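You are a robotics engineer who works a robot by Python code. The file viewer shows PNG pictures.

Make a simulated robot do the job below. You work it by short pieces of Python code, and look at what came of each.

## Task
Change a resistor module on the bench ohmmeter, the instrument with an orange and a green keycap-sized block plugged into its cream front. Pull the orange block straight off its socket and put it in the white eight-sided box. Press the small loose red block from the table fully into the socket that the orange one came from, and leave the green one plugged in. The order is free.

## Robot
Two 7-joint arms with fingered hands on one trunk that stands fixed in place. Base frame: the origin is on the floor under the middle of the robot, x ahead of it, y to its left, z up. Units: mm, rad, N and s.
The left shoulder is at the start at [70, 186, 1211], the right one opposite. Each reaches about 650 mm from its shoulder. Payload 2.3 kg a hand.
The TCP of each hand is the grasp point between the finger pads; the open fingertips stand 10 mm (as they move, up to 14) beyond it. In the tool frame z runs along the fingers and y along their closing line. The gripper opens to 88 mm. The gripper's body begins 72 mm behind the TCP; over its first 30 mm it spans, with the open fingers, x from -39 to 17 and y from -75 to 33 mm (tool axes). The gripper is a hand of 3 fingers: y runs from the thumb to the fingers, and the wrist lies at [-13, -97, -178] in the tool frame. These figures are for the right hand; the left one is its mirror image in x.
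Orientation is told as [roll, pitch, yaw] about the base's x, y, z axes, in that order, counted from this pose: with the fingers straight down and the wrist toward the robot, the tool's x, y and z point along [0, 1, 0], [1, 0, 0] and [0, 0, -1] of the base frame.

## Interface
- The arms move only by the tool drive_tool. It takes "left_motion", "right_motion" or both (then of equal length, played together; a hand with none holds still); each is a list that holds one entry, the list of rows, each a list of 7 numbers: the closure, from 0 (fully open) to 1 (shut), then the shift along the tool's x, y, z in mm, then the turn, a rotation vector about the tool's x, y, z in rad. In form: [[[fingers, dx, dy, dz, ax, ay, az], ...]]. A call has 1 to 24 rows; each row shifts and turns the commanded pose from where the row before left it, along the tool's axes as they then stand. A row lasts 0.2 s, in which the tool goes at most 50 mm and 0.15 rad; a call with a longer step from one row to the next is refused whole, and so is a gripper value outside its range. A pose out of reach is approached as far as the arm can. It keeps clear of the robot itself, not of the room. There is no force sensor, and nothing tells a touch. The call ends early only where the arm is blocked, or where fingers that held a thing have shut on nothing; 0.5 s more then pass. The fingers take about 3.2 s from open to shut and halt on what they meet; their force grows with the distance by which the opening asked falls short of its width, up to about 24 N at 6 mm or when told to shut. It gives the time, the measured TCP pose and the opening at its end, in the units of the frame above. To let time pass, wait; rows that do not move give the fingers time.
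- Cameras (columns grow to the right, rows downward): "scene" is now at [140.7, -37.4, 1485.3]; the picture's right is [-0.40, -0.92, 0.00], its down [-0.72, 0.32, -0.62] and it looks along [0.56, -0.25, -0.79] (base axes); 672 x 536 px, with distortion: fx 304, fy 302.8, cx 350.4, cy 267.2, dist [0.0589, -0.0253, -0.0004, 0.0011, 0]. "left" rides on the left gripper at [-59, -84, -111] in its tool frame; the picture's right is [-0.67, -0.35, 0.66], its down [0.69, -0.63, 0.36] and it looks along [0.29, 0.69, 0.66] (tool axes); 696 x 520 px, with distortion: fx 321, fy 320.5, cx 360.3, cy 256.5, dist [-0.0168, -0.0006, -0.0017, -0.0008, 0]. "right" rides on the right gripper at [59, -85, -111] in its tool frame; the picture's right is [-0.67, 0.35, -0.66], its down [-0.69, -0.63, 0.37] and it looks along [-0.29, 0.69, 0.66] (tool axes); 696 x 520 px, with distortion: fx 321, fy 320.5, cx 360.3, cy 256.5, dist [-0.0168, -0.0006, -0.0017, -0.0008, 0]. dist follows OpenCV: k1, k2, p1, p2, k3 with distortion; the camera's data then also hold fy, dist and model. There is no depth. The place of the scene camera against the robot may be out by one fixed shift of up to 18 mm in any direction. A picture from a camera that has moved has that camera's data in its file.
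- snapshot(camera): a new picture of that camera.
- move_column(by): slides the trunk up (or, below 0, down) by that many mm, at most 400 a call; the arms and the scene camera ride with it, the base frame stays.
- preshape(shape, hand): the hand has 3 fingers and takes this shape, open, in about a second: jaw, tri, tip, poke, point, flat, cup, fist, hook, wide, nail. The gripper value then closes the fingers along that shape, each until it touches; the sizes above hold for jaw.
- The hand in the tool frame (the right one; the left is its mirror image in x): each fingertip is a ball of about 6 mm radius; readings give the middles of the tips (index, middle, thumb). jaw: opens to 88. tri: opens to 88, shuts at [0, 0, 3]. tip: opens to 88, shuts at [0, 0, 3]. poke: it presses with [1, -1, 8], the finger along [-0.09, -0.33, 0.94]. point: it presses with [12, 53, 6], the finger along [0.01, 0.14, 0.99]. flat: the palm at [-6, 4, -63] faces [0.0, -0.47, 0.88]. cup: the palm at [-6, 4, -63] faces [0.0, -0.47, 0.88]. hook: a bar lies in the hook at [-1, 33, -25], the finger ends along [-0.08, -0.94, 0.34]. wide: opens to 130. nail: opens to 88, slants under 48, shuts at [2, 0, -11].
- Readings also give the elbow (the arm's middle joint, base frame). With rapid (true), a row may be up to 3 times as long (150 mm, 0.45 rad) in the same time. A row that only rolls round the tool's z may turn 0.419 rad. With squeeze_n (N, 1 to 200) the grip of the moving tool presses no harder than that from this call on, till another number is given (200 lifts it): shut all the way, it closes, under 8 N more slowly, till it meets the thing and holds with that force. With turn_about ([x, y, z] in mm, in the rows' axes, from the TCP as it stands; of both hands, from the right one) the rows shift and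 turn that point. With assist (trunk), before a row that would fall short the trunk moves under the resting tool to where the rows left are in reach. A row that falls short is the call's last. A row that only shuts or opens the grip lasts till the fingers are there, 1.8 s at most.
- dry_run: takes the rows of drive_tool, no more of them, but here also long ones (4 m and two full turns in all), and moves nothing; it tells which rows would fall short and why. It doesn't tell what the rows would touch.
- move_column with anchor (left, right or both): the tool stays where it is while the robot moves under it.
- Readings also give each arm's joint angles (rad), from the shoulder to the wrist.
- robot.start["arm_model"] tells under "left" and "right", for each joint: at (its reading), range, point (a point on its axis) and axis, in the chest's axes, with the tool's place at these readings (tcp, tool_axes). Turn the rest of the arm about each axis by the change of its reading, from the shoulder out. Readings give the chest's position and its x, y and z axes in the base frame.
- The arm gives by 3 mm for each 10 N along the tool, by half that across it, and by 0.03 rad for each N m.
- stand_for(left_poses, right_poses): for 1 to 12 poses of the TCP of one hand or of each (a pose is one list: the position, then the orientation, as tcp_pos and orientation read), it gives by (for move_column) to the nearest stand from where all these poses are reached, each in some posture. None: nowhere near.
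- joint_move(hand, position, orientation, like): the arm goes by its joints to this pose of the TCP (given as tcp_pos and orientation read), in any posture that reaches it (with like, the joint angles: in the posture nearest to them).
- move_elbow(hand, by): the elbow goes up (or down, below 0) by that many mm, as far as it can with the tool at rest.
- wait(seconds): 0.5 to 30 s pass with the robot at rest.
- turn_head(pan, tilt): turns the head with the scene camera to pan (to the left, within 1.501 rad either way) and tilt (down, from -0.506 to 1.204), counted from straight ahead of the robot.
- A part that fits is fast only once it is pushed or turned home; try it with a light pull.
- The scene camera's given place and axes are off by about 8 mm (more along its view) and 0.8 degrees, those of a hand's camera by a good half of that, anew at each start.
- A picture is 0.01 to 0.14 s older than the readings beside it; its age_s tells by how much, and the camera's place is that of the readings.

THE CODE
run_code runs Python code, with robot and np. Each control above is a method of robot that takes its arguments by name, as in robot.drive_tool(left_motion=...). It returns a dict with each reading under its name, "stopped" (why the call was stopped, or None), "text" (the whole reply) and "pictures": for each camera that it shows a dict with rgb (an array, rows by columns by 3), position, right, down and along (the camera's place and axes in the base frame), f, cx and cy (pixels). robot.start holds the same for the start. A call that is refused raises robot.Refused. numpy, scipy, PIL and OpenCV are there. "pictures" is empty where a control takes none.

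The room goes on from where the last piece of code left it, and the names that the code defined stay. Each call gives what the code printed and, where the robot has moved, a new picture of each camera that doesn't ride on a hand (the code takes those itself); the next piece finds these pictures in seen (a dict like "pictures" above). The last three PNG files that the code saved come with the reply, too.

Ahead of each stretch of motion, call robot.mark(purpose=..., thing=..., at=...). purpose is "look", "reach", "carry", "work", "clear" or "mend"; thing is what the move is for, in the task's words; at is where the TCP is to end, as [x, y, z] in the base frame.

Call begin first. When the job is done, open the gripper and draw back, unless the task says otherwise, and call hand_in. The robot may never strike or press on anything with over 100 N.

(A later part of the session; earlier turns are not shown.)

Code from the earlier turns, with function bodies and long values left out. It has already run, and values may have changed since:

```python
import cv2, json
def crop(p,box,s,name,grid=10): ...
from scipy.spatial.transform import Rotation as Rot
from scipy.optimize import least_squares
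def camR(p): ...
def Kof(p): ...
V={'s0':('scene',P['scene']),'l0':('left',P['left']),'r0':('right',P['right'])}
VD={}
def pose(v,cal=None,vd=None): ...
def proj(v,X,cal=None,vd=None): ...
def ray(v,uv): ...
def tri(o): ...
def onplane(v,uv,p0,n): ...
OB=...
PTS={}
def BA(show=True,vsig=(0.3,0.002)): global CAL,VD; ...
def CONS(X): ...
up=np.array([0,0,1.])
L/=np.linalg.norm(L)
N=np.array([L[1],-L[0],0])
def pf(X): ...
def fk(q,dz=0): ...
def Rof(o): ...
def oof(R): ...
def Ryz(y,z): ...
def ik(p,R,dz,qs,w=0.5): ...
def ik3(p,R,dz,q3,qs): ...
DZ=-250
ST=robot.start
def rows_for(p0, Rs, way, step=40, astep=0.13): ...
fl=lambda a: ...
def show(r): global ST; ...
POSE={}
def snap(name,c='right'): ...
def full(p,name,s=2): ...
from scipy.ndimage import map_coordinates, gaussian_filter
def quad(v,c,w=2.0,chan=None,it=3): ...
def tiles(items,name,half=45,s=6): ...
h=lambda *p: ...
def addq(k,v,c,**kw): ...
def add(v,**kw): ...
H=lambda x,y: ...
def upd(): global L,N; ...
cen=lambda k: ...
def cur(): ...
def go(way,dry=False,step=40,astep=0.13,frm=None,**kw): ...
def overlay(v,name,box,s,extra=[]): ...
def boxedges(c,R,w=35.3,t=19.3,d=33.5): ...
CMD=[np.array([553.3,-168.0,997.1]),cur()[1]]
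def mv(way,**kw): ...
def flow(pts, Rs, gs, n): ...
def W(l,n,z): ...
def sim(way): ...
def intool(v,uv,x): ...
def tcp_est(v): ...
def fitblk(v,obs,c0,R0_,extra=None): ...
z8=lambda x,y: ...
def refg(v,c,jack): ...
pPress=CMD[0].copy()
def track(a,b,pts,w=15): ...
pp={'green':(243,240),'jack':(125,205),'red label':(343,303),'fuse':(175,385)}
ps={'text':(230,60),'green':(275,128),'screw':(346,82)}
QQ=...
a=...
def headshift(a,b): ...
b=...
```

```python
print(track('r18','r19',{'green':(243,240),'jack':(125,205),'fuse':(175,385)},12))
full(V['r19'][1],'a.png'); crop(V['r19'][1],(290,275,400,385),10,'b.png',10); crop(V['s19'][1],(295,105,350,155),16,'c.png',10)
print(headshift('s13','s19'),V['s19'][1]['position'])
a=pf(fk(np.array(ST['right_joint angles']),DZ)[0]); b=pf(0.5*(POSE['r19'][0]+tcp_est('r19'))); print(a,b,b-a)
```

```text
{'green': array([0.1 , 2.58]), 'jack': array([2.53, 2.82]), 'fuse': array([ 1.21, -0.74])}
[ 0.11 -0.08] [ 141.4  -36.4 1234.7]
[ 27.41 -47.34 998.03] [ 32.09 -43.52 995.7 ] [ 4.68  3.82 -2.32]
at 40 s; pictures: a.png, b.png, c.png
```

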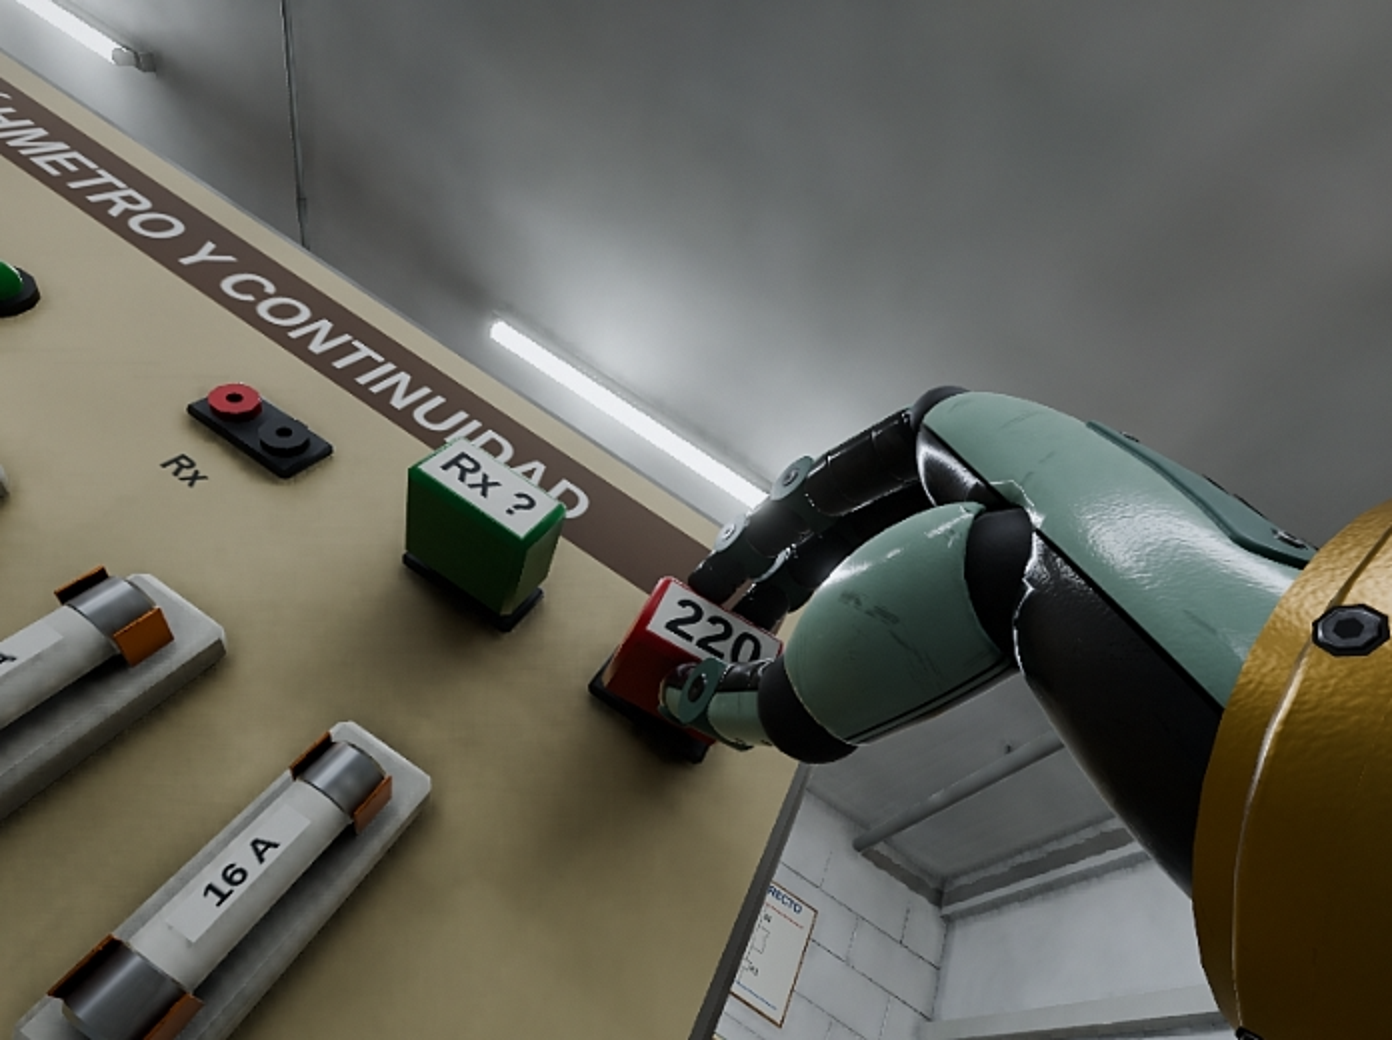

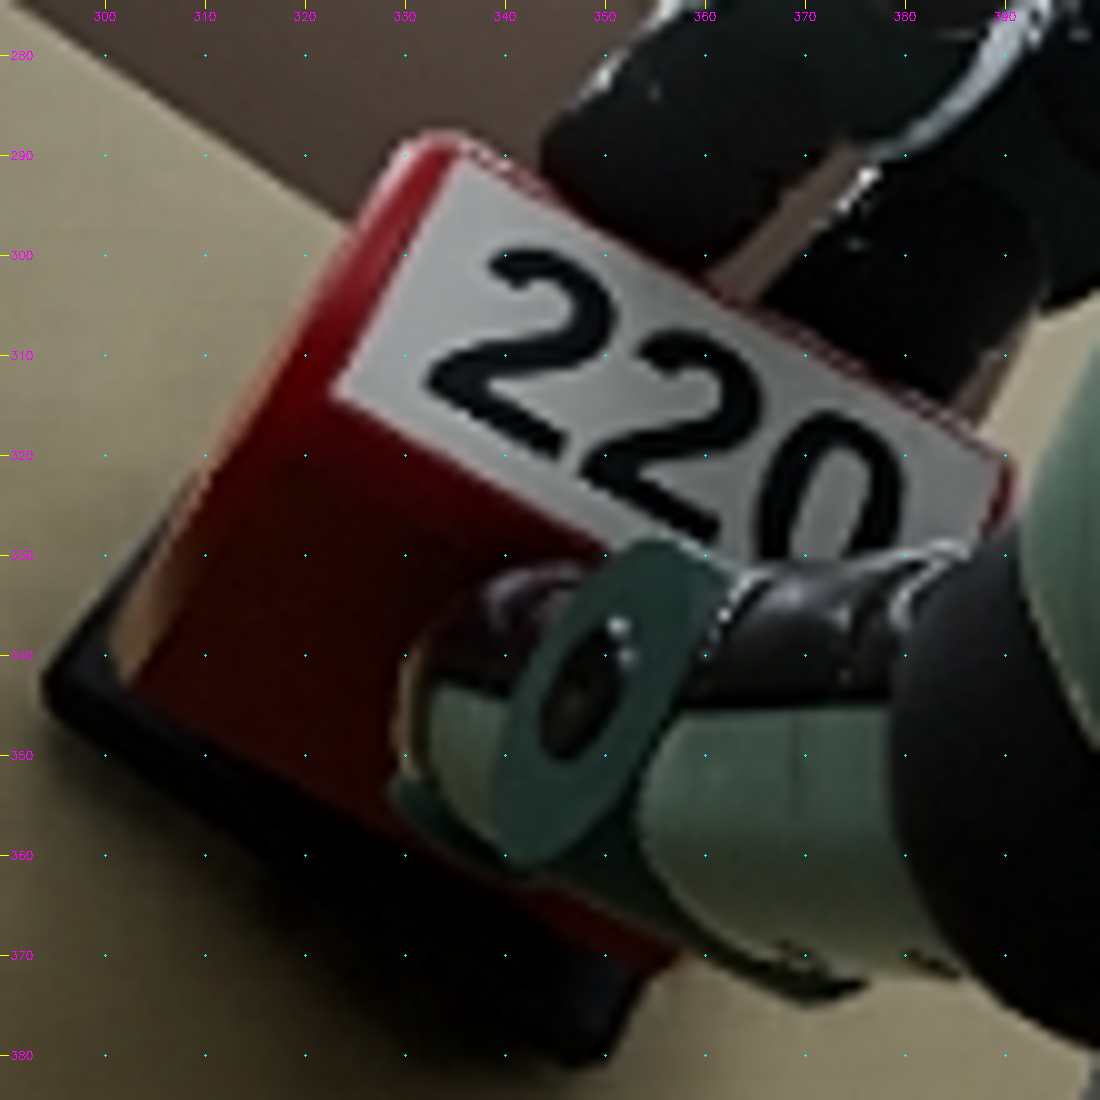

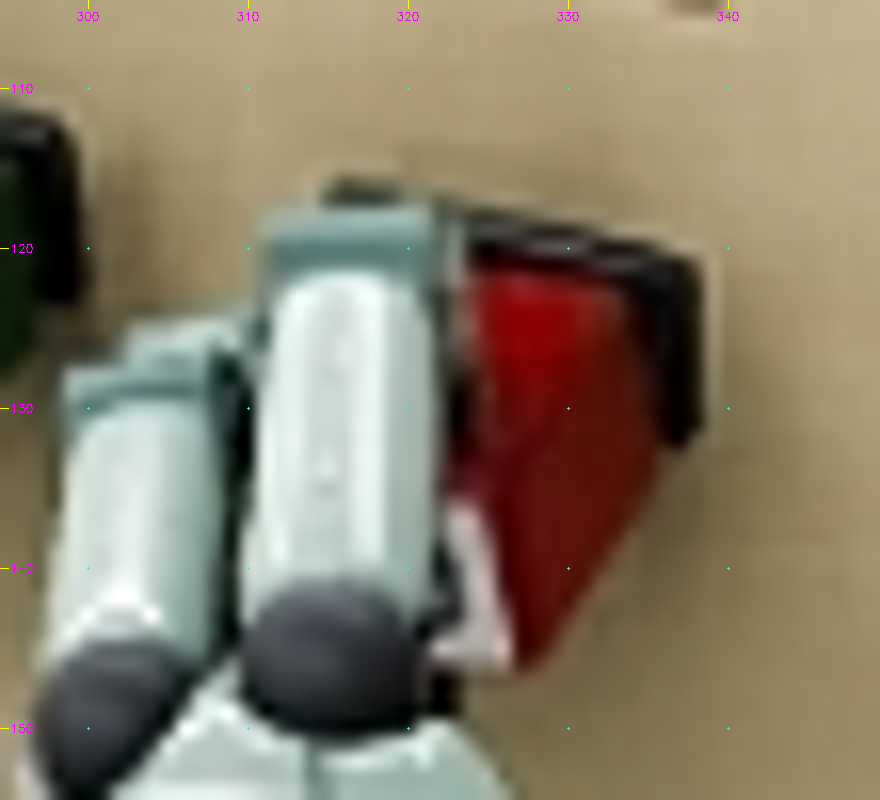

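```python
tiles([refg('r19',h((461,437),(560,502),(524,538),(418,466)),H(234.5,398))],'a.png',50,7)
addq('g','s19',[OB[f'gL{i}']['s13'] for i in range(4)],w=1.2)
BA(False,vsig=(0.6,0.002)); print(VD['r19'][:3],np.degrees(VD['r19'][3:])); RP=Ryz(up,N)
cb,Rb=fitblk('r19',dict(L0=(335.6,290),L1=(389.3,320.4),L3=(322.6,313.5),F0=(302.5,343.6),F1=(355,371.8),T0=(331.5,312.8),T1=(345,320.7),T2=(347.3,322)),cen('o'),RP)
overlay('r19','b.png',(280,255,420,395),8,boxedges(cb,Rb,34.5,19,34))
overlay('s19','c.png',(290,95,350,155),14,boxedges(cb,Rb,34.5,19,34))
p,R=tcp_est('r19'),cur()[1]
print([Rb.T@(p+R@t-cb) for t in ST['right_fingertips']])
```

```text
[-0.23  0.33 -0.49] [-0.02 -0.09 -0.03]
r19 label off [-1.87 -0.86 -0.88] rot [-3.03  1.89 -6.84] foot off [-0.65  0.87 -0.95] sd [0.07 0.45 0.62] [0.35 0.28 0.35] rms 0.24 
   tcp in block [0.23 1.64 0.14]
[array([ 6.01, 13.04,  2.05]), array([-8.21, 13.43,  6.31]), array([ -0.47, -14.6 ,   3.62])]
at 40 s; pictures: a.png, b.png, c.png
```

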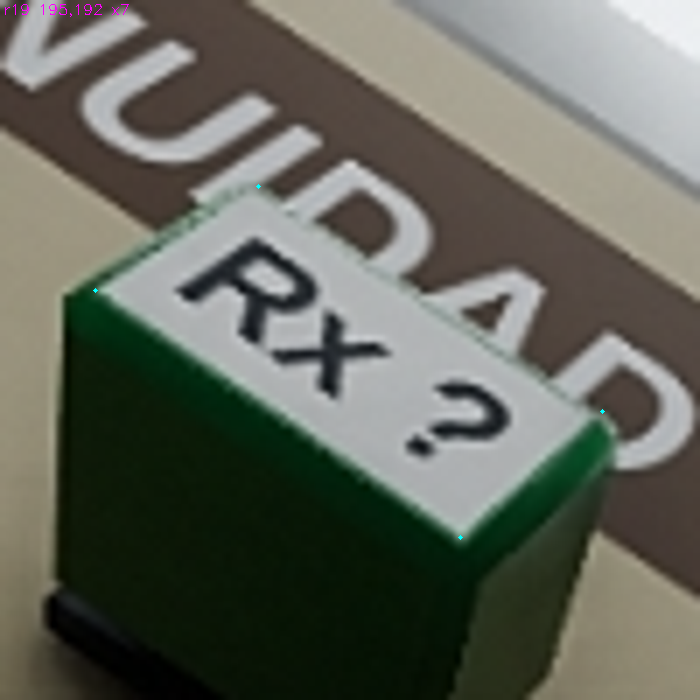

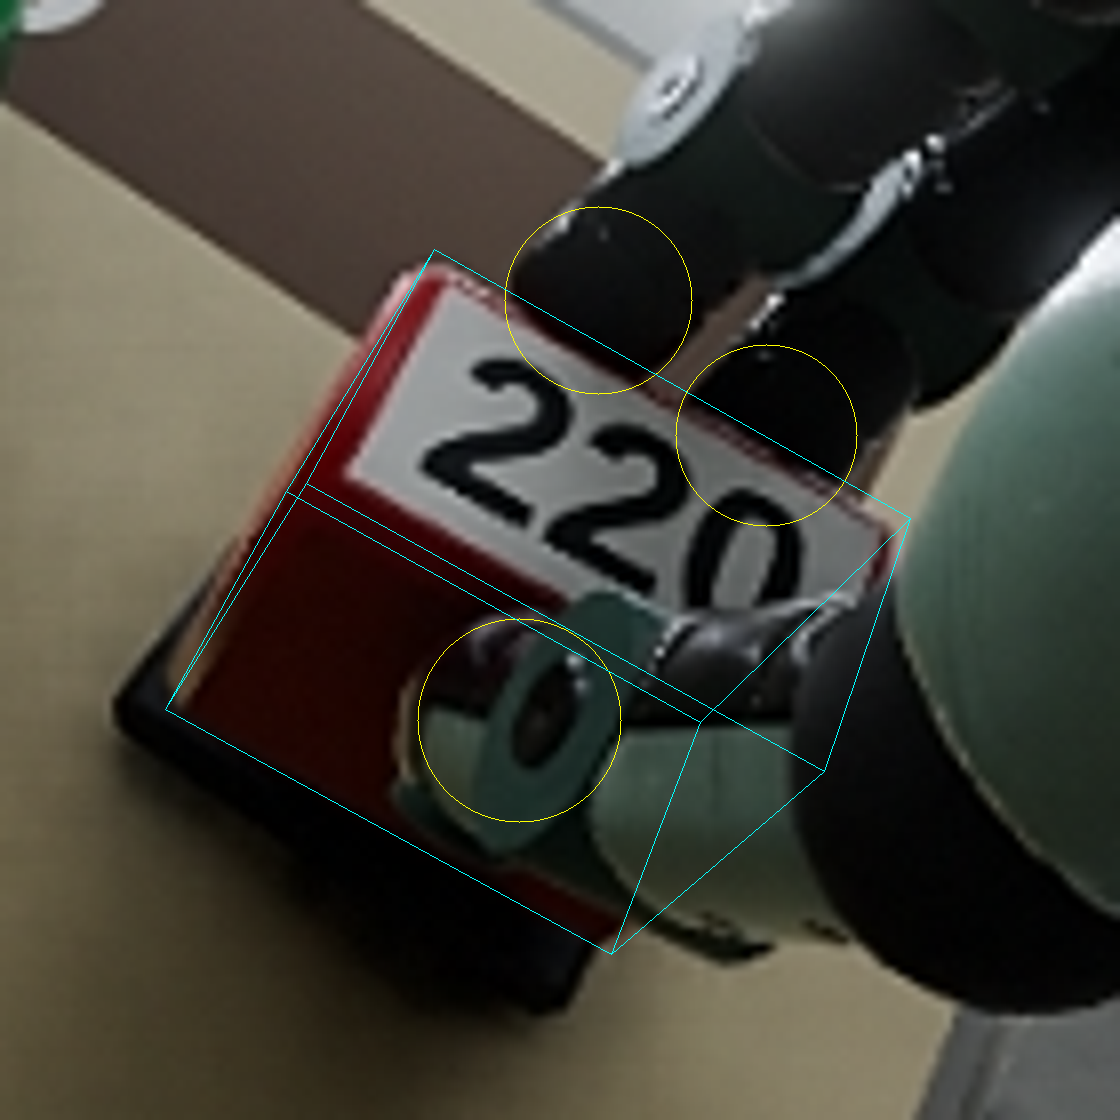

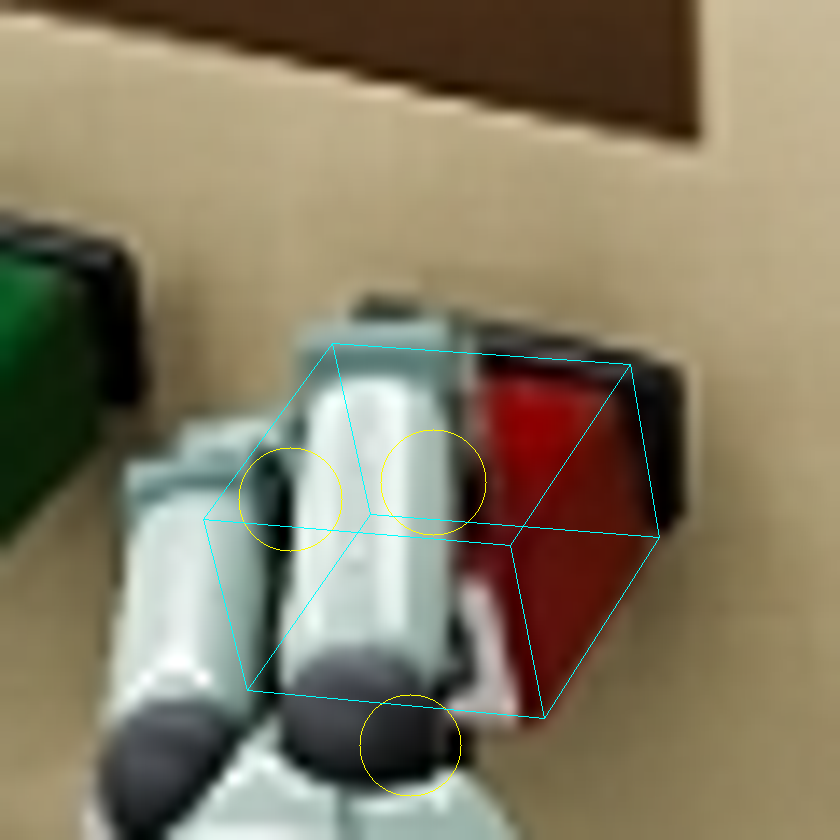

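```python
snap('r20'); snap('s20','scene'); print(V['r20'][1]['position'],V['r19'][1]['position'],track('r19','r20',{'green':(243,240),'jack':(125,205),'red':(345,308)},10))
gray=lambda v:cv2.cvtColor(V[v][1]['rgb'],cv2.COLOR_RGB2GRAY)
A=gray('r16'); m=np.zeros_like(A)
cv2.fillPoly(m,[np.array([(5,60),(200,190),(195,210),(5,85)])],255); cv2.rectangle(m,(70,218),(105,245),255,-1)
f1=cv2.goodFeaturesToTrack(A,40,.05,5,mask=m)[:,0]
m[:]=0; cv2.fillPoly(m,[np.array([(228,217),(275,248),(261,264),(211,229)])],255); f2=cv2.goodFeaturesToTrack(A,8,.05,5,mask=m)[:,0]
m[:]=0; cv2.circle(m,(115,438),22,255,-1); f3=cv2.goodFeaturesToTrack(A,8,.05,5,mask=m)[:,0]
F2=np.vstack([f1,f2,f3]).astype(np.float32)
F3=np.array([onplane('r16',uv,W(0,n,900),N) for fs,n in((f1,1),(f2,-41.5),(f3,-28.5)) for uv in fs])
def locate(v):
    g=proj(v,F3).astype(np.float32)
    p1,st,_=cv2.calcOpticalFlowPyrLK(A,gray(v),F2[:,None],g[:,None].copy(),winSize=(15,15),maxLevel=1,flags=cv2.OPTFLOW_USE_INITIAL_FLOW); ok=st[:,0]==1
    s=least_squares(lambda x:np.r_[((proj(v,F3[ok],vd={v:x})-p1[ok,0])/.3).ravel(),x[:3]/1,x[3:]/.002],np.zeros(6),loss='soft_l1',x_scale=[1,1,1,.01,.01,.01]); VD[v]=s.x
    return pf(tcp_est(v)),s.fun.std()*.3
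for v in('r15','r16','r17','r18','r19','r20'): print(v,*locate(v),'reading',pf(POSE[v][0]))
print(pf(CMD[0]),pf(pPress),pf(tcp_est('r13')))
```

```text
[460.8 -69.5 904.9] [460.8 -69.5 904.9] {'green': array([0.02, 0.01]), 'jack': array([-0.01,  0.  ]), 'red': array([-0.02, -0.02])}
r15 [ 31.74 -38.99 996.55] 0.5823811079906516 reading [ 33.61 -38.83 995.8 ]
r16 [ 32.28 -37.6  997.51] 0.026458262070408533 reading [ 31.49 -36.43 997.3 ]
r17 [ 32.23 -38.78 997.03] 0.06151080718133504 reading [ 32.91 -39.12 996.1 ]
r18 [ 32.47 -39.2  996.94] 0.050694405381160206 reading [ 33.19 -39.54 996.1 ]
r19 [ 31.59 -42.83 995.67] 0.07782837836518397 reading [ 32.06 -44.35 995.  ]
r20 [ 31.59 -42.84 995.65] 0.07332624264464303 reading [ 32.06 -44.35 995.  ]
[ 32.8  -44.92 996.53] [ 32.8  -33.42 996.53] [ 31.48 -67.15 996.76]
at 40 s; pictures: none, as the robot has not moved
```

```python
p,R=tcp_est('r19'),cur()[1]
cb,Rb=fitblk('r19',dict(L0=(335.6,290),L1=(389.3,320.4),L3=(322.6,313.5),F0=(302.5,343.6),F1=(355,371.8),T0=(331.5,312.8),T1=(345,320.7),T2=(347.3,322)),cen('o'),RP)
Rc=Rot.from_rotvec(RP@np.radians([2.8,0,5.5])).as_matrix()
off=RP.T@(cb-cen('o'))
p1=CMD[0]-0.7*off[0]*L-0.6*off[1]*up+2.5*N; R1=Rc@CMD[1]
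robot.mark(purpose='mend',thing='red block',at=fl(p1+11*N))
r=mv([(p1,R1,1,3),(p1+11*N,R1,1,6)],squeeze_n=4)
snap('r21'); snap('s21','scene'); print(locate('r21'),pf(CMD[0]),headshift('s13','s21'))
overlay('r21','b.png',(280,255,420,395),8,boxedges(cen('o'),RP,34.5,19,34)); crop(V['r21'][1],(290,265,410,385),9,'a.png',10)
```

```text
r19 label off [-2.01 -1.1  -1.2 ] rot [-2.97  1.86 -6.83] foot off [-0.8   0.59 -1.26] sd [0.07 0.45 0.62] [0.35 0.28 0.35] rms 0.24 
   tcp in block [0.32 1.79 0.05]
9 rows: every row is in reach
t 42.0 stopped None pos [552.5, -162.1, 996.3] pf [ 34.24 -32.96 996.3 ] ori [-1.571, -1.559, 1.163] w 15.3 
 q [2.117, 0.105, 0.447, 1.695, 0.141, 1.908, -0.644] elbow [275.4, -198.9, 1061.4] chest [1.9, 2.4, 960.4] tips [[5.3, 13.1, 2.8], [-8.8, 11.1, 3.0], [0.4, -16.9, 3.1]]
 target [ 553.56 -163.22  997.19] rot err deg [-0.34  0.04 -0.37]
(array([ 33.03, -33.4 , 997.  ]), np.float64(0.4562121662639673)) [ 34.2  -31.42 997.19] [2.02 0.38]
at 42 s; pictures: scene, b.png, a.png
```

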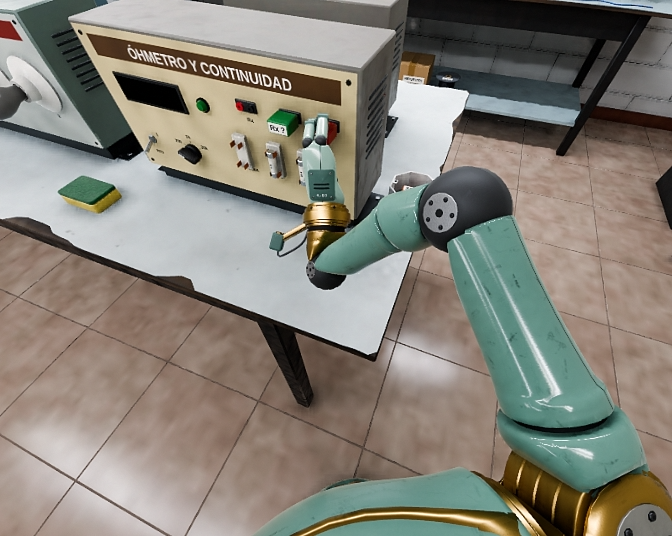

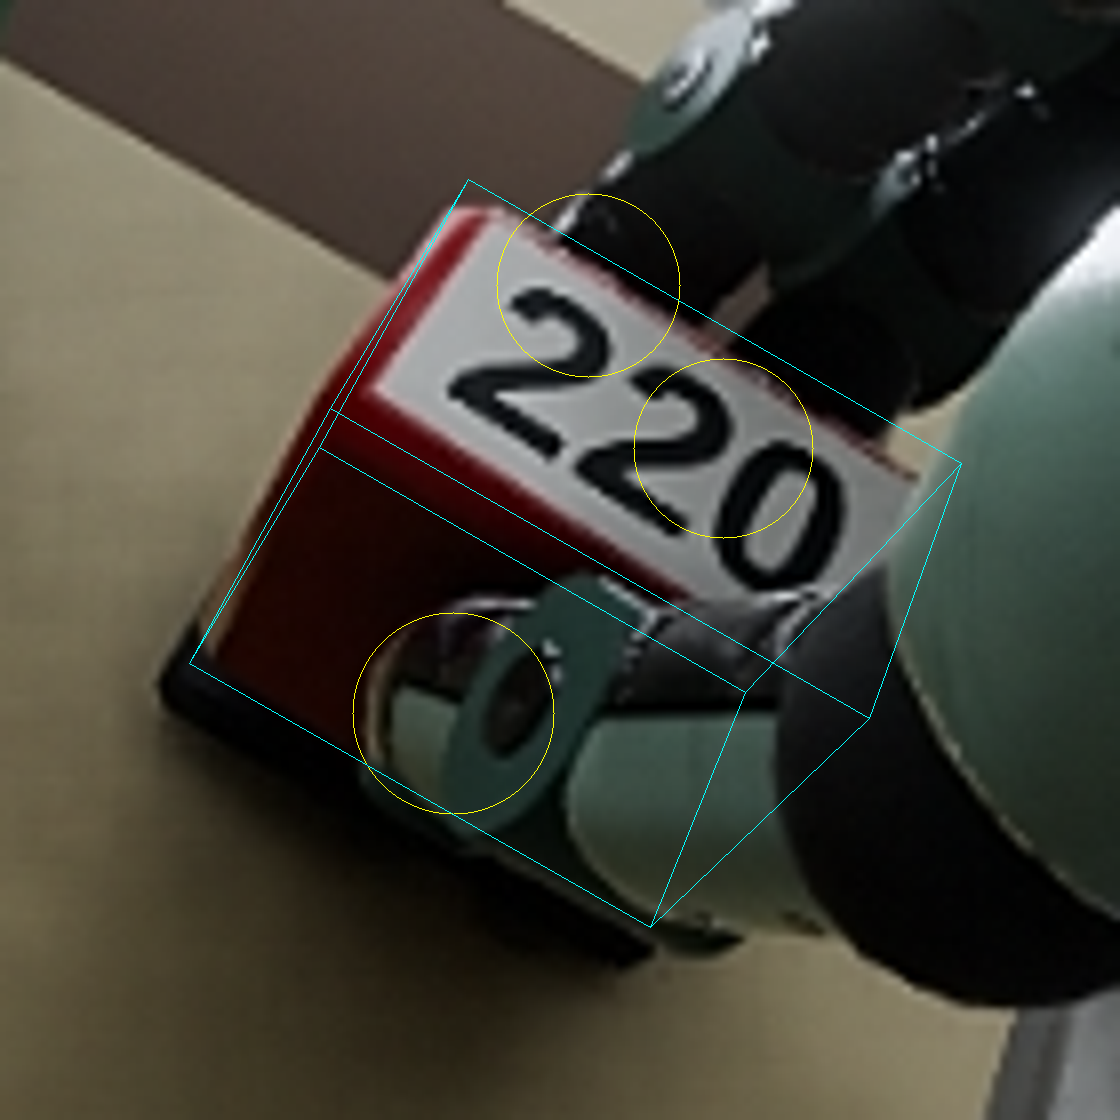

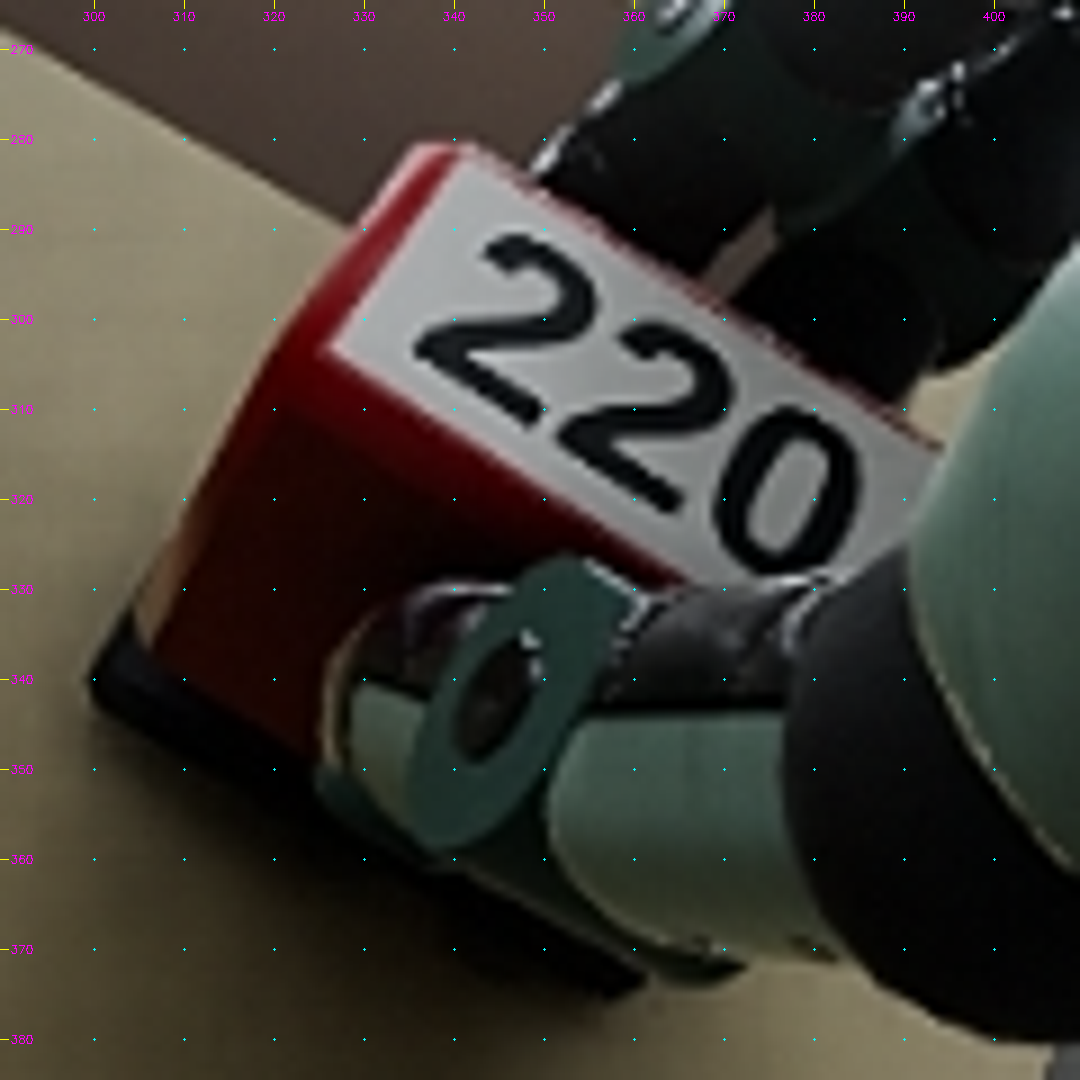

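```python
ed=PTS['rL0']+PTS['rL3']-PTS['rL1']-PTS['rL2']; ed[2]=0; Lr=ed/np.linalg.norm(ed); Nr=np.array([Lr[1],-Lr[0],0]); RR=Ryz(Nr,-up)
gx,gy=np.meshgrid(np.arange(-14,14.1,.4),np.arange(-6.6,6.7,.4)); G=np.c_[gx.ravel(),gy.ravel(),0*gx.ravel()]
def samp(v,X,s=0.6):
    uv=proj(v,X); return map_coordinates(gaussian_filter(V[v][1]['rgb'][:,:,1].astype(float),s),[uv[:,1],uv[:,0]],order=1)
TX=samp('r10',cen('r')+G@RR.T,0.5)
def dense(v,obs):
    c,R=fitblk(v,obs,cen('o'),RP); uv=proj(v,c+G@R.T); ok=(uv[:,1]<uv[:,1].max()*0+YM)&(uv[:,0]<388)
    def ex(c,R):
        a=samp(v,c+G[ok]@R.T); B=np.c_[TX[ok],TX[ok]*G[ok,0],np.ones(ok.sum())]; k=np.linalg.lstsq(B,a,rcond=None)[0]; return (a-B@k)/a.std()*0.25
    return fitblk(v,obs,cen('o'),RP,ex)
g=proj('r21',np.array([PTS[f'gL{i}'] for i in range(4)])); c=quad('r21',g); print(c-g)
YM=325
cb,Rb=dense('r21',dict(L0=(341.6,281.8),L3=(326,303),F0=(306.2,336.8),T0=(335,303.3),T1=(348.6,312.5),T2=(351,313.7)))
overlay('s21','c.png',(290,95,350,155),14,boxedges(cb,Rb,34.5,19,34)); full(V['r21'][1],'a.png')
```

```text
[[ 0.74 -0.24]
 [-1.25  1.54]
 [ 0.36  0.26]
 [ 0.19  0.2 ]]
r21 label off [-0.29 -0.08  0.85] rot [ 0.48 -0.65  5.02] foot off [-0.66 -0.38  0.85] sd [0.08 0.79 1.13] [0.5  0.39 0.66] rms 0.25 
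   tcp in block [0.53 2.07 7.31]
r21 label off [-0.19 -0.55 -0.06] rot [-0.1  -0.65  4.09] foot off [-0.58 -0.5  -0.06] sd [0.05 0.27 0.36] [0.33 0.33 0.32] rms 0.04 
   tcp in block [0.43 2.48 8.24]
at 42 s; pictures: c.png, a.png
```

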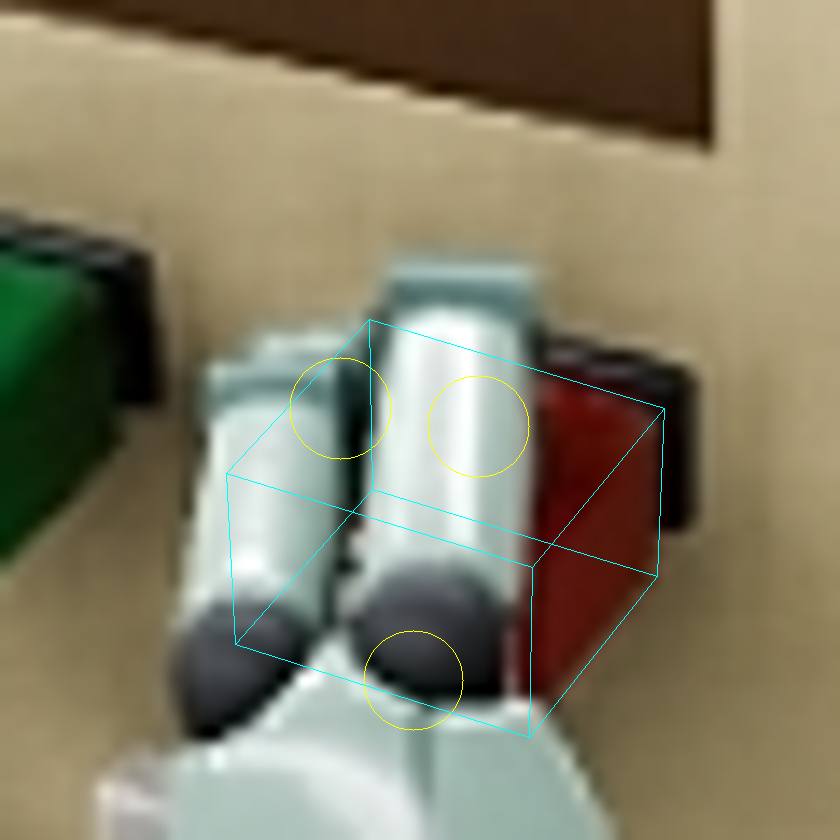

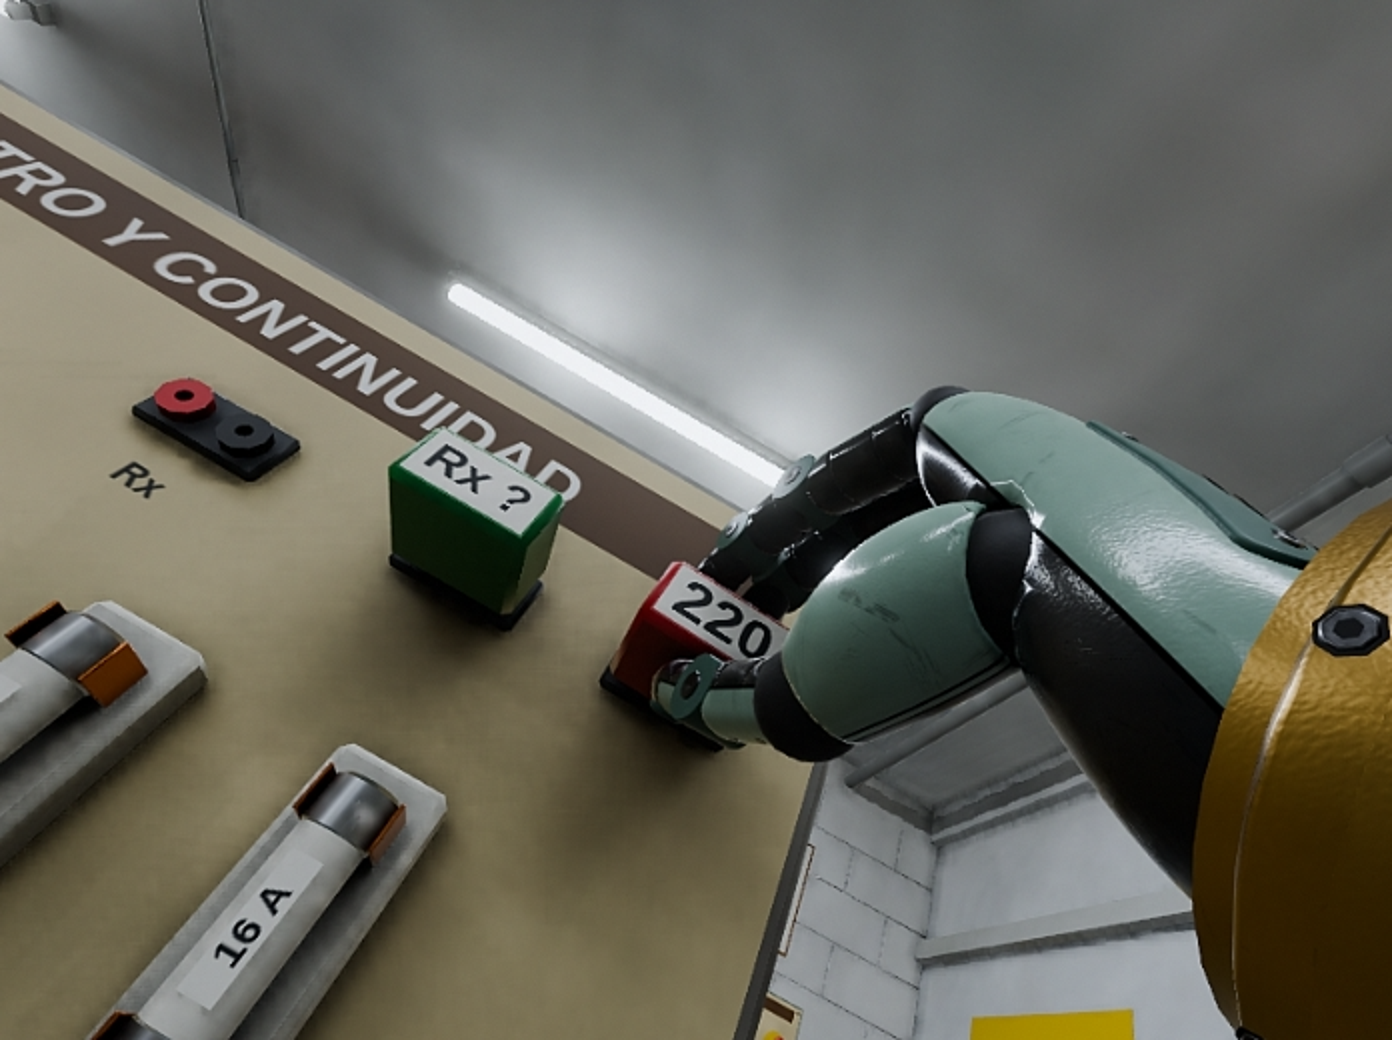

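```python
pPress=CMD[0].copy()
robot.mark(purpose='work',thing='red block',at=fl(pPress-8*N))
r=mv([(pPress-8*N,CMD[1],1,4),(pPress-8*N,CMD[1],1,4)])
snap('r22'); snap('s22','scene'); print(locate('r22'),pf(CMD[0]),headshift('s13','s22'))
crop(V['r22'][1],(290,265,410,385),9,'a.png',10)
print(pf(fk(np.array([2.117,0.105,0.447,1.695,0.141,1.908,-0.644]),DZ)[0]),pf(fk(np.array(ST['right_joint angles']),DZ)[0]))
print(track('r21','r22',{'green':(240,240),'jack':(105,205),'red':(347,302)},12))
```

```text
8 rows: every row is in reach
t 43.6 stopped None pos [548.5, -160.8, 996.4] pf [ 32.34 -36.71 996.4 ] ori [-1.548, -1.562, 1.141] w 14.6 
 q [2.122, 0.093, 0.459, 1.716, 0.154, 1.934, -0.653] elbow [274.3, -194.9, 1064.7] chest [5.3, -0.3, 960.8] tips [[4.9, 13.8, 3.8], [-9.2, 13.5, 4.1], [-0.2, -16.0, 3.5]]
 target [ 547.9  -157.57  997.19] rot err deg [-0.18 -0.01 -0.31]
(array([ 33.11, -35.66, 995.95]), np.float64(0.3737431721195792)) [ 34.2  -39.42 997.19] [-0.69 -0.03]
[ 29.12 -33.93 998.19] [ 29.19 -41.26 998.49]
{'green': array([0.33, 1.6 ]), 'jack': array([1.11, 1.75]), 'red': array([-1.29,  0.61])}
at 44 s; pictures: scene, a.png
```

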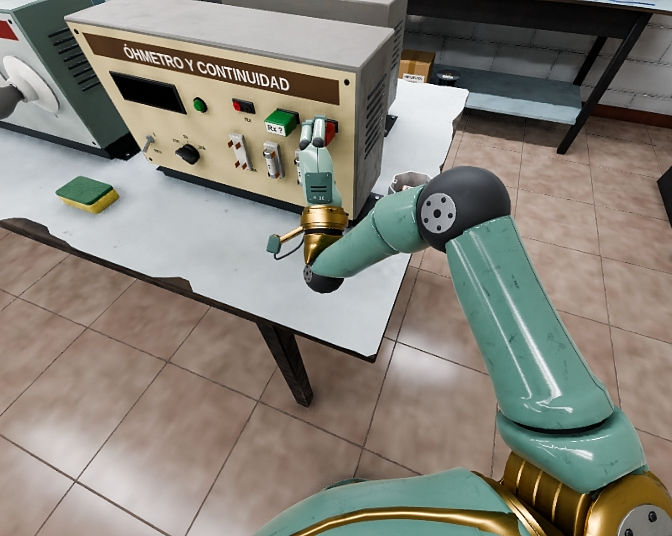

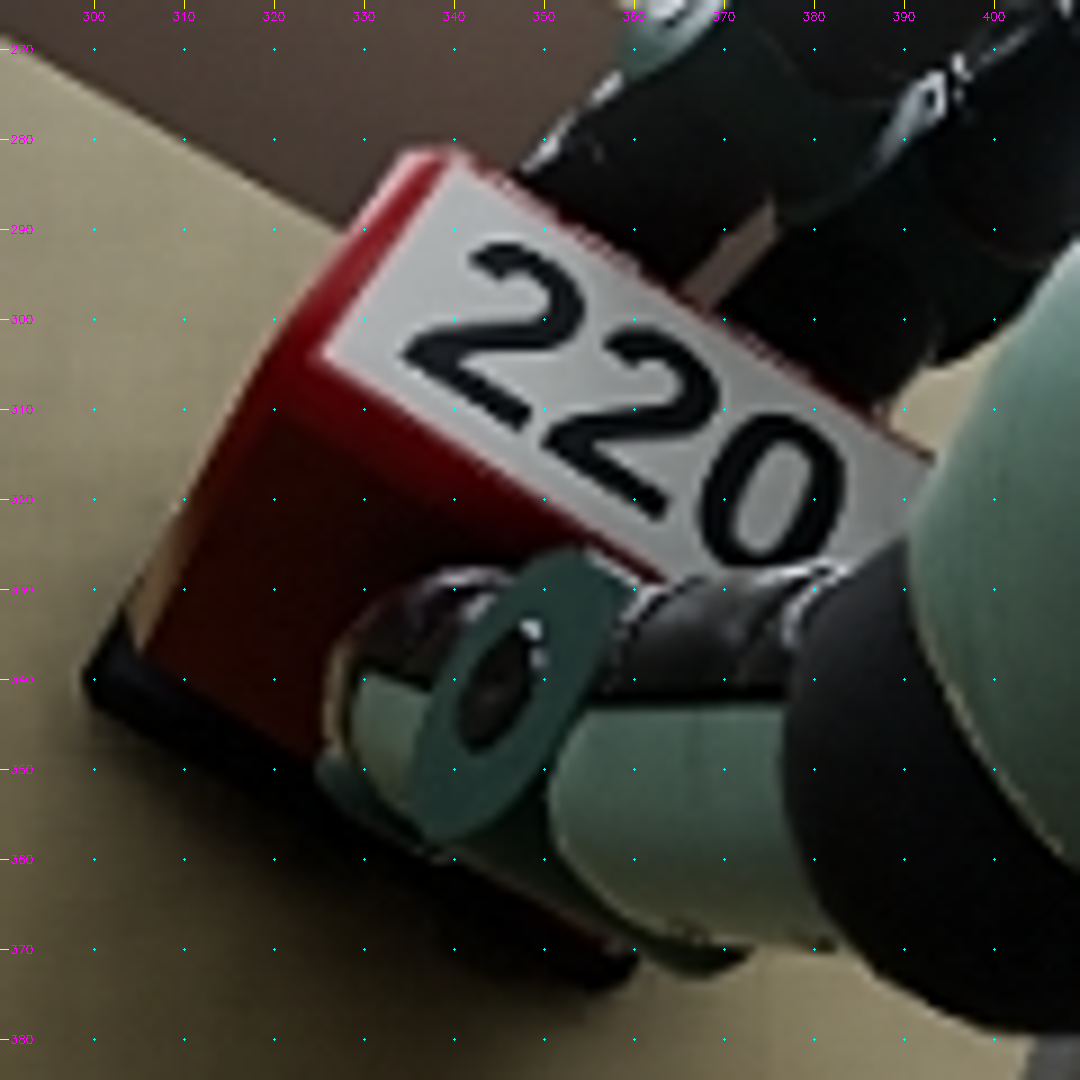

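```python
cb2,Rb2=dense('r22',dict(L0=(340.2,282.6),L3=(325,303.8),F0=(305.3,337.3),T0=(333.8,304),T1=(347.2,313),T2=(349.5,314.2)))
print(track('r21','r22',{'plateL':(298,342),'plateR':(357,374),'foot':(308,334)},5))
def hs(a,b,box):
    A_,B_=gray(a),gray(b); m=np.zeros_like(A_); m[box[1]:box[3],box[0]:box[2]]=255
    p0=cv2.goodFeaturesToTrack(A_,80,.02,5,mask=m); p1,st,_=cv2.calcOpticalFlowPyrLK(A_,B_,p0,None); return np.median((p1-p0)[st[:,0]==1,0],0)
snap('s23','scene')
for b in('s4','s6','s13','s15','s16','s17','s18','s19','s20','s21','s22','s23'):
    print(b,'panel',hs('s19',b,(90,30,270,175)),'sponge',hs('s19',b,(0,60,125,220)),'far',hs('s19',b,(420,0,660,130)),'head',pf(V[b][1]['position']))
```

```text
r22 label off [-0.25 -0.36  0.53] rot [ 0.79 -0.73  4.8 ] foot off [-0.66 -0.85  0.52] sd [0.09 0.8  1.16] [0.51 0.39 0.67] rms 0.24 
   tcp in block [0.47 1.32 5.37]
r22 label off [-0.16 -0.76 -0.3 ] rot [ 0.25 -0.72  4.04] foot off [-0.58 -0.92 -0.3 ] sd [0.05 0.27 0.37] [0.33 0.34 0.32] rms 0.04 
   tcp in block [0.4  1.68 6.2 ]
{'plateL': array([-0.58,  0.09]), 'plateR': array([-1.33, -0.91]), 'foot': array([-0.61,  0.39])}
s4 panel [-0.24  0.39] sponge [-0.08  0.32] far [ 0.06 -0.04] head [-167.63 -412.17 1235.1 ]
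s6 panel [-0.16  0.42] sponge [0.02 0.33] far [-0.02  0.02] head [-167.63 -412.45 1235.1 ]
s13 panel [-0.11  0.08] sponge [-0.05  0.09] far [0. 0.] head [-167.34 -412.73 1234.7 ]
s15 panel [1.45 0.33] sponge [1.68 0.12] far [-0.33  0.99] head [-166.99 -415.91 1235.1 ]
s16 panel [2.37 0.75] sponge [2.98 0.54] far [-1.17  1.95] head [-168.04 -419.24 1235.4 ]
s17 panel [0.67 0.02] sponge [ 0.37 -0.14] far [-0.31  0.37] head [-166.14 -413.51 1234.7 ]
s18 panel [-0.11 -0.23] sponge [-0.49 -0.28] far [ 0.2  -0.24] head [-165.79 -411.46 1234.5 ]
s19 panel [0. 0.] sponge [0. 0.] far [0. 0.] head [-167.2  -412.73 1234.7 ]
s20 panel [0. 0.] sponge [0. 0.] far [ 0. -0.] head [-167.2  -412.73 1234.7 ]
s21 panel [1.93 0.45] sponge [2.28 0.24] far [-0.72  1.48] head [-167.34 -417.4  1235.2 ]
s22 panel [-0.79  0.06] sponge [-0.65  0.17] far [ 0.17 -0.41] head [-167.84 -411.25 1234.6 ]
s23 panel [-0.79  0.06] sponge [-0.65  0.16] far [ 0.17 -0.41] head [-167.84 -411.25 1234.6 ]
at 44 s; pictures: none, as the robot has not moved
```

```python
p1=CMD[0]+3.5*N; R1=CMD[1]; pE=p1-30*R1[:,2]
robot.mark(purpose='clear',thing='red block',at=fl(pE))
r=mv([(p1,R1,1,2),(p1,R1,0.55,1)])
snap('r24'); snap('s24','scene'); print(locate('r24'),hs('s19','s24',(420,0,660,130)))
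crop(V['r24'][1],(290,265,410,385),9,'a.png',10); overlay('r24','b.png',(180,200,420,395),5,boxedges(cen('o'),RP,34.5,19,34)+boxedges(cen('g'),RP,34.5,19,34))
```

```text
3 rows: every row is in reach
t 46.1 stopped None pos [549.0, -160.3, 996.4] pf [ 33.05 -36.71 996.4 ] ori [-1.469, -1.561, 1.061] w 38.7 
 q [2.124, 0.098, 0.454, 1.719, 0.15, 1.93, -0.648] elbow [276.4, -197.0, 1063.3] chest [4.8, 0.7, 960.3] tips [[5.7, 26.0, 4.1], [-9.8, 25.8, 3.1], [0.0, -26.2, 3.7]]
 target [ 550.38 -160.04  997.19] rot err deg [-0.21  0.05 -0.37]
(array([ 32.2 , -35.41, 995.68]), np.float64(0.3588084089026214)) [-0.03  0.04]
at 46 s; pictures: scene, a.png, b.png
```

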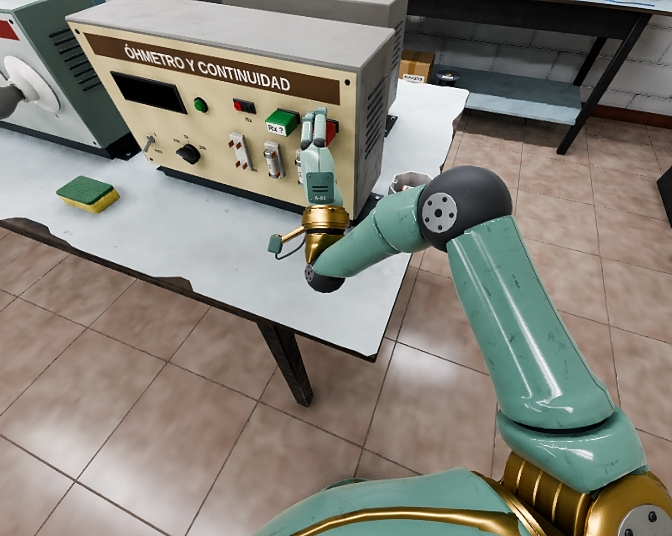

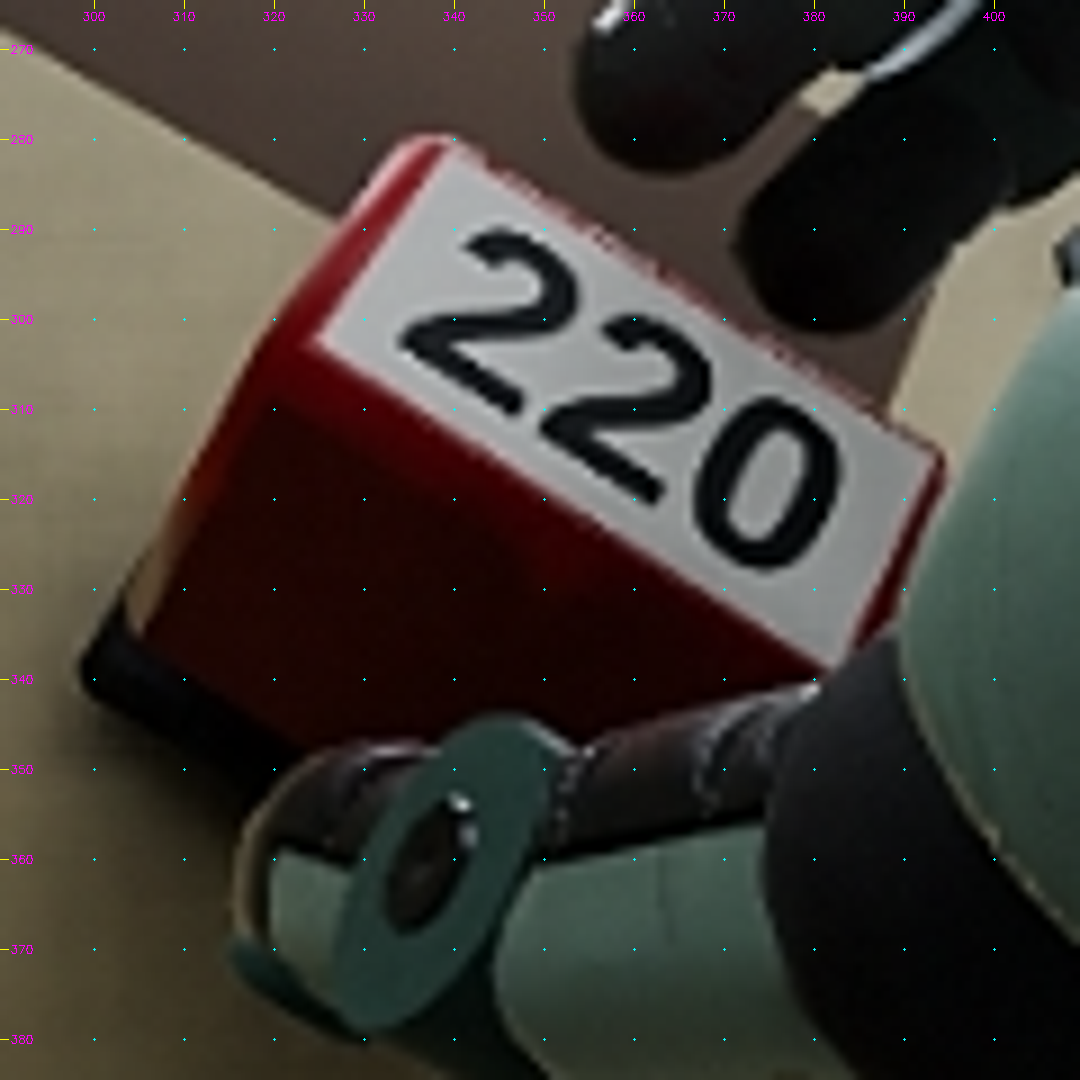

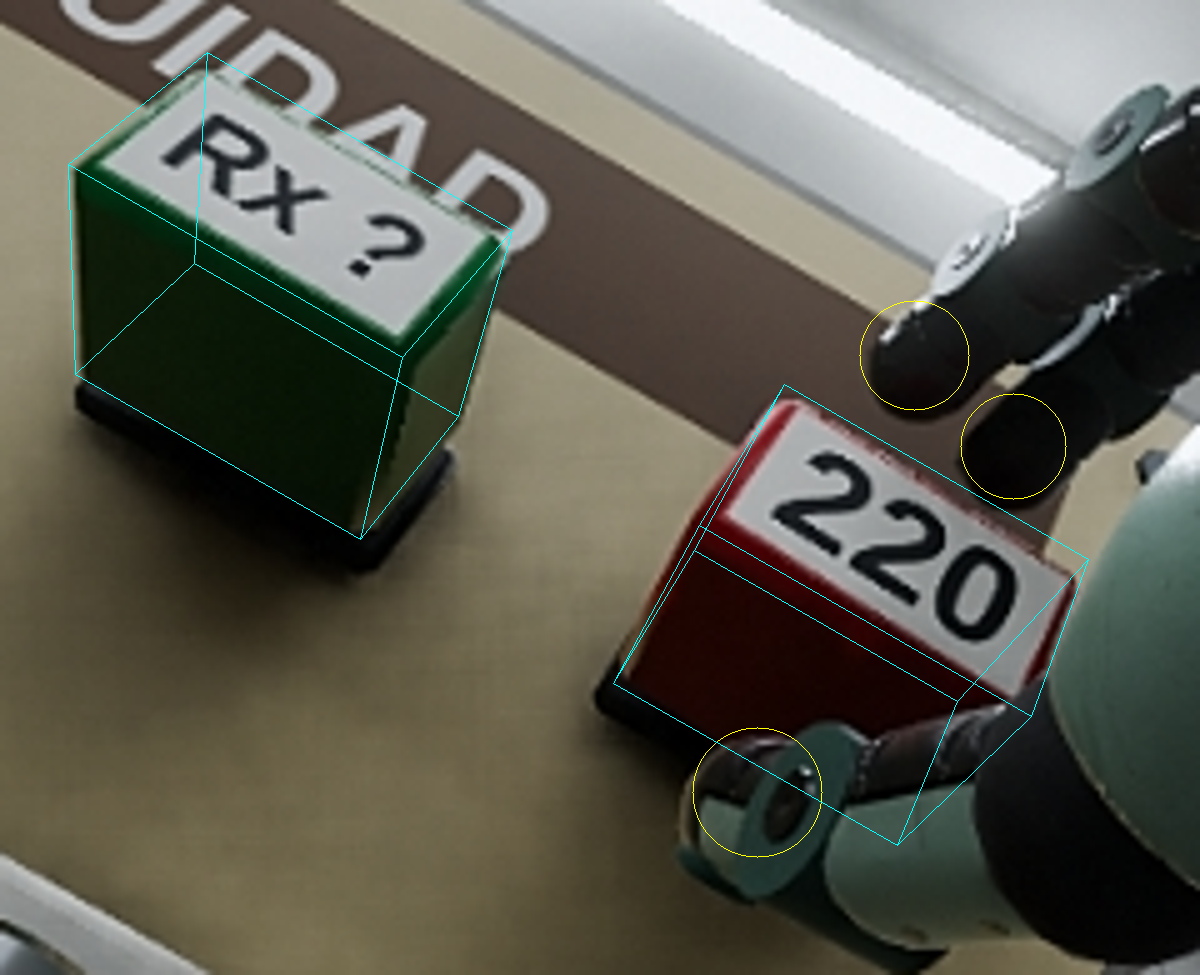

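```python
R1=CMD[1]; pE=CMD[0]-30*R1[:,2]; pF=W(-35,-112,978); RF=Rof([0,-np.radians(62),-0.3])
robot.mark(purpose='clear',thing='red block',at=fl(pF))
r=mv([(pE,R1,0.4,2),(pF,RF,0.0,6)],squeeze_n=200)
full(snap('r25'),'a.png'); snap('s25','scene'); crop(V['s25'][1],(225,85,455,235),5,'b.png',0)
```

```text
8 rows: every row is in reach
t 48.3 stopped None pos [445.7, -155.2, 976.9] pf [ -36.32 -113.43  976.9 ] ori [-0.001, -1.081, -0.304] w 80.7 
 q [2.693, 0.112, 0.525, 2.456, 0.639, 1.665, -0.452] elbow [185.9, -200.4, 1157.0] chest [4.2, -0.1, 960.5] tips [[4.9, 48.4, 1.7], [-10.0, 49.7, 2.9], [0.1, -49.9, 1.0]]
 target [ 447.64 -155.28  978.  ] rot err deg [-0.01  0.07 -0.28]
at 49 s; pictures: scene, a.png, b.png
```

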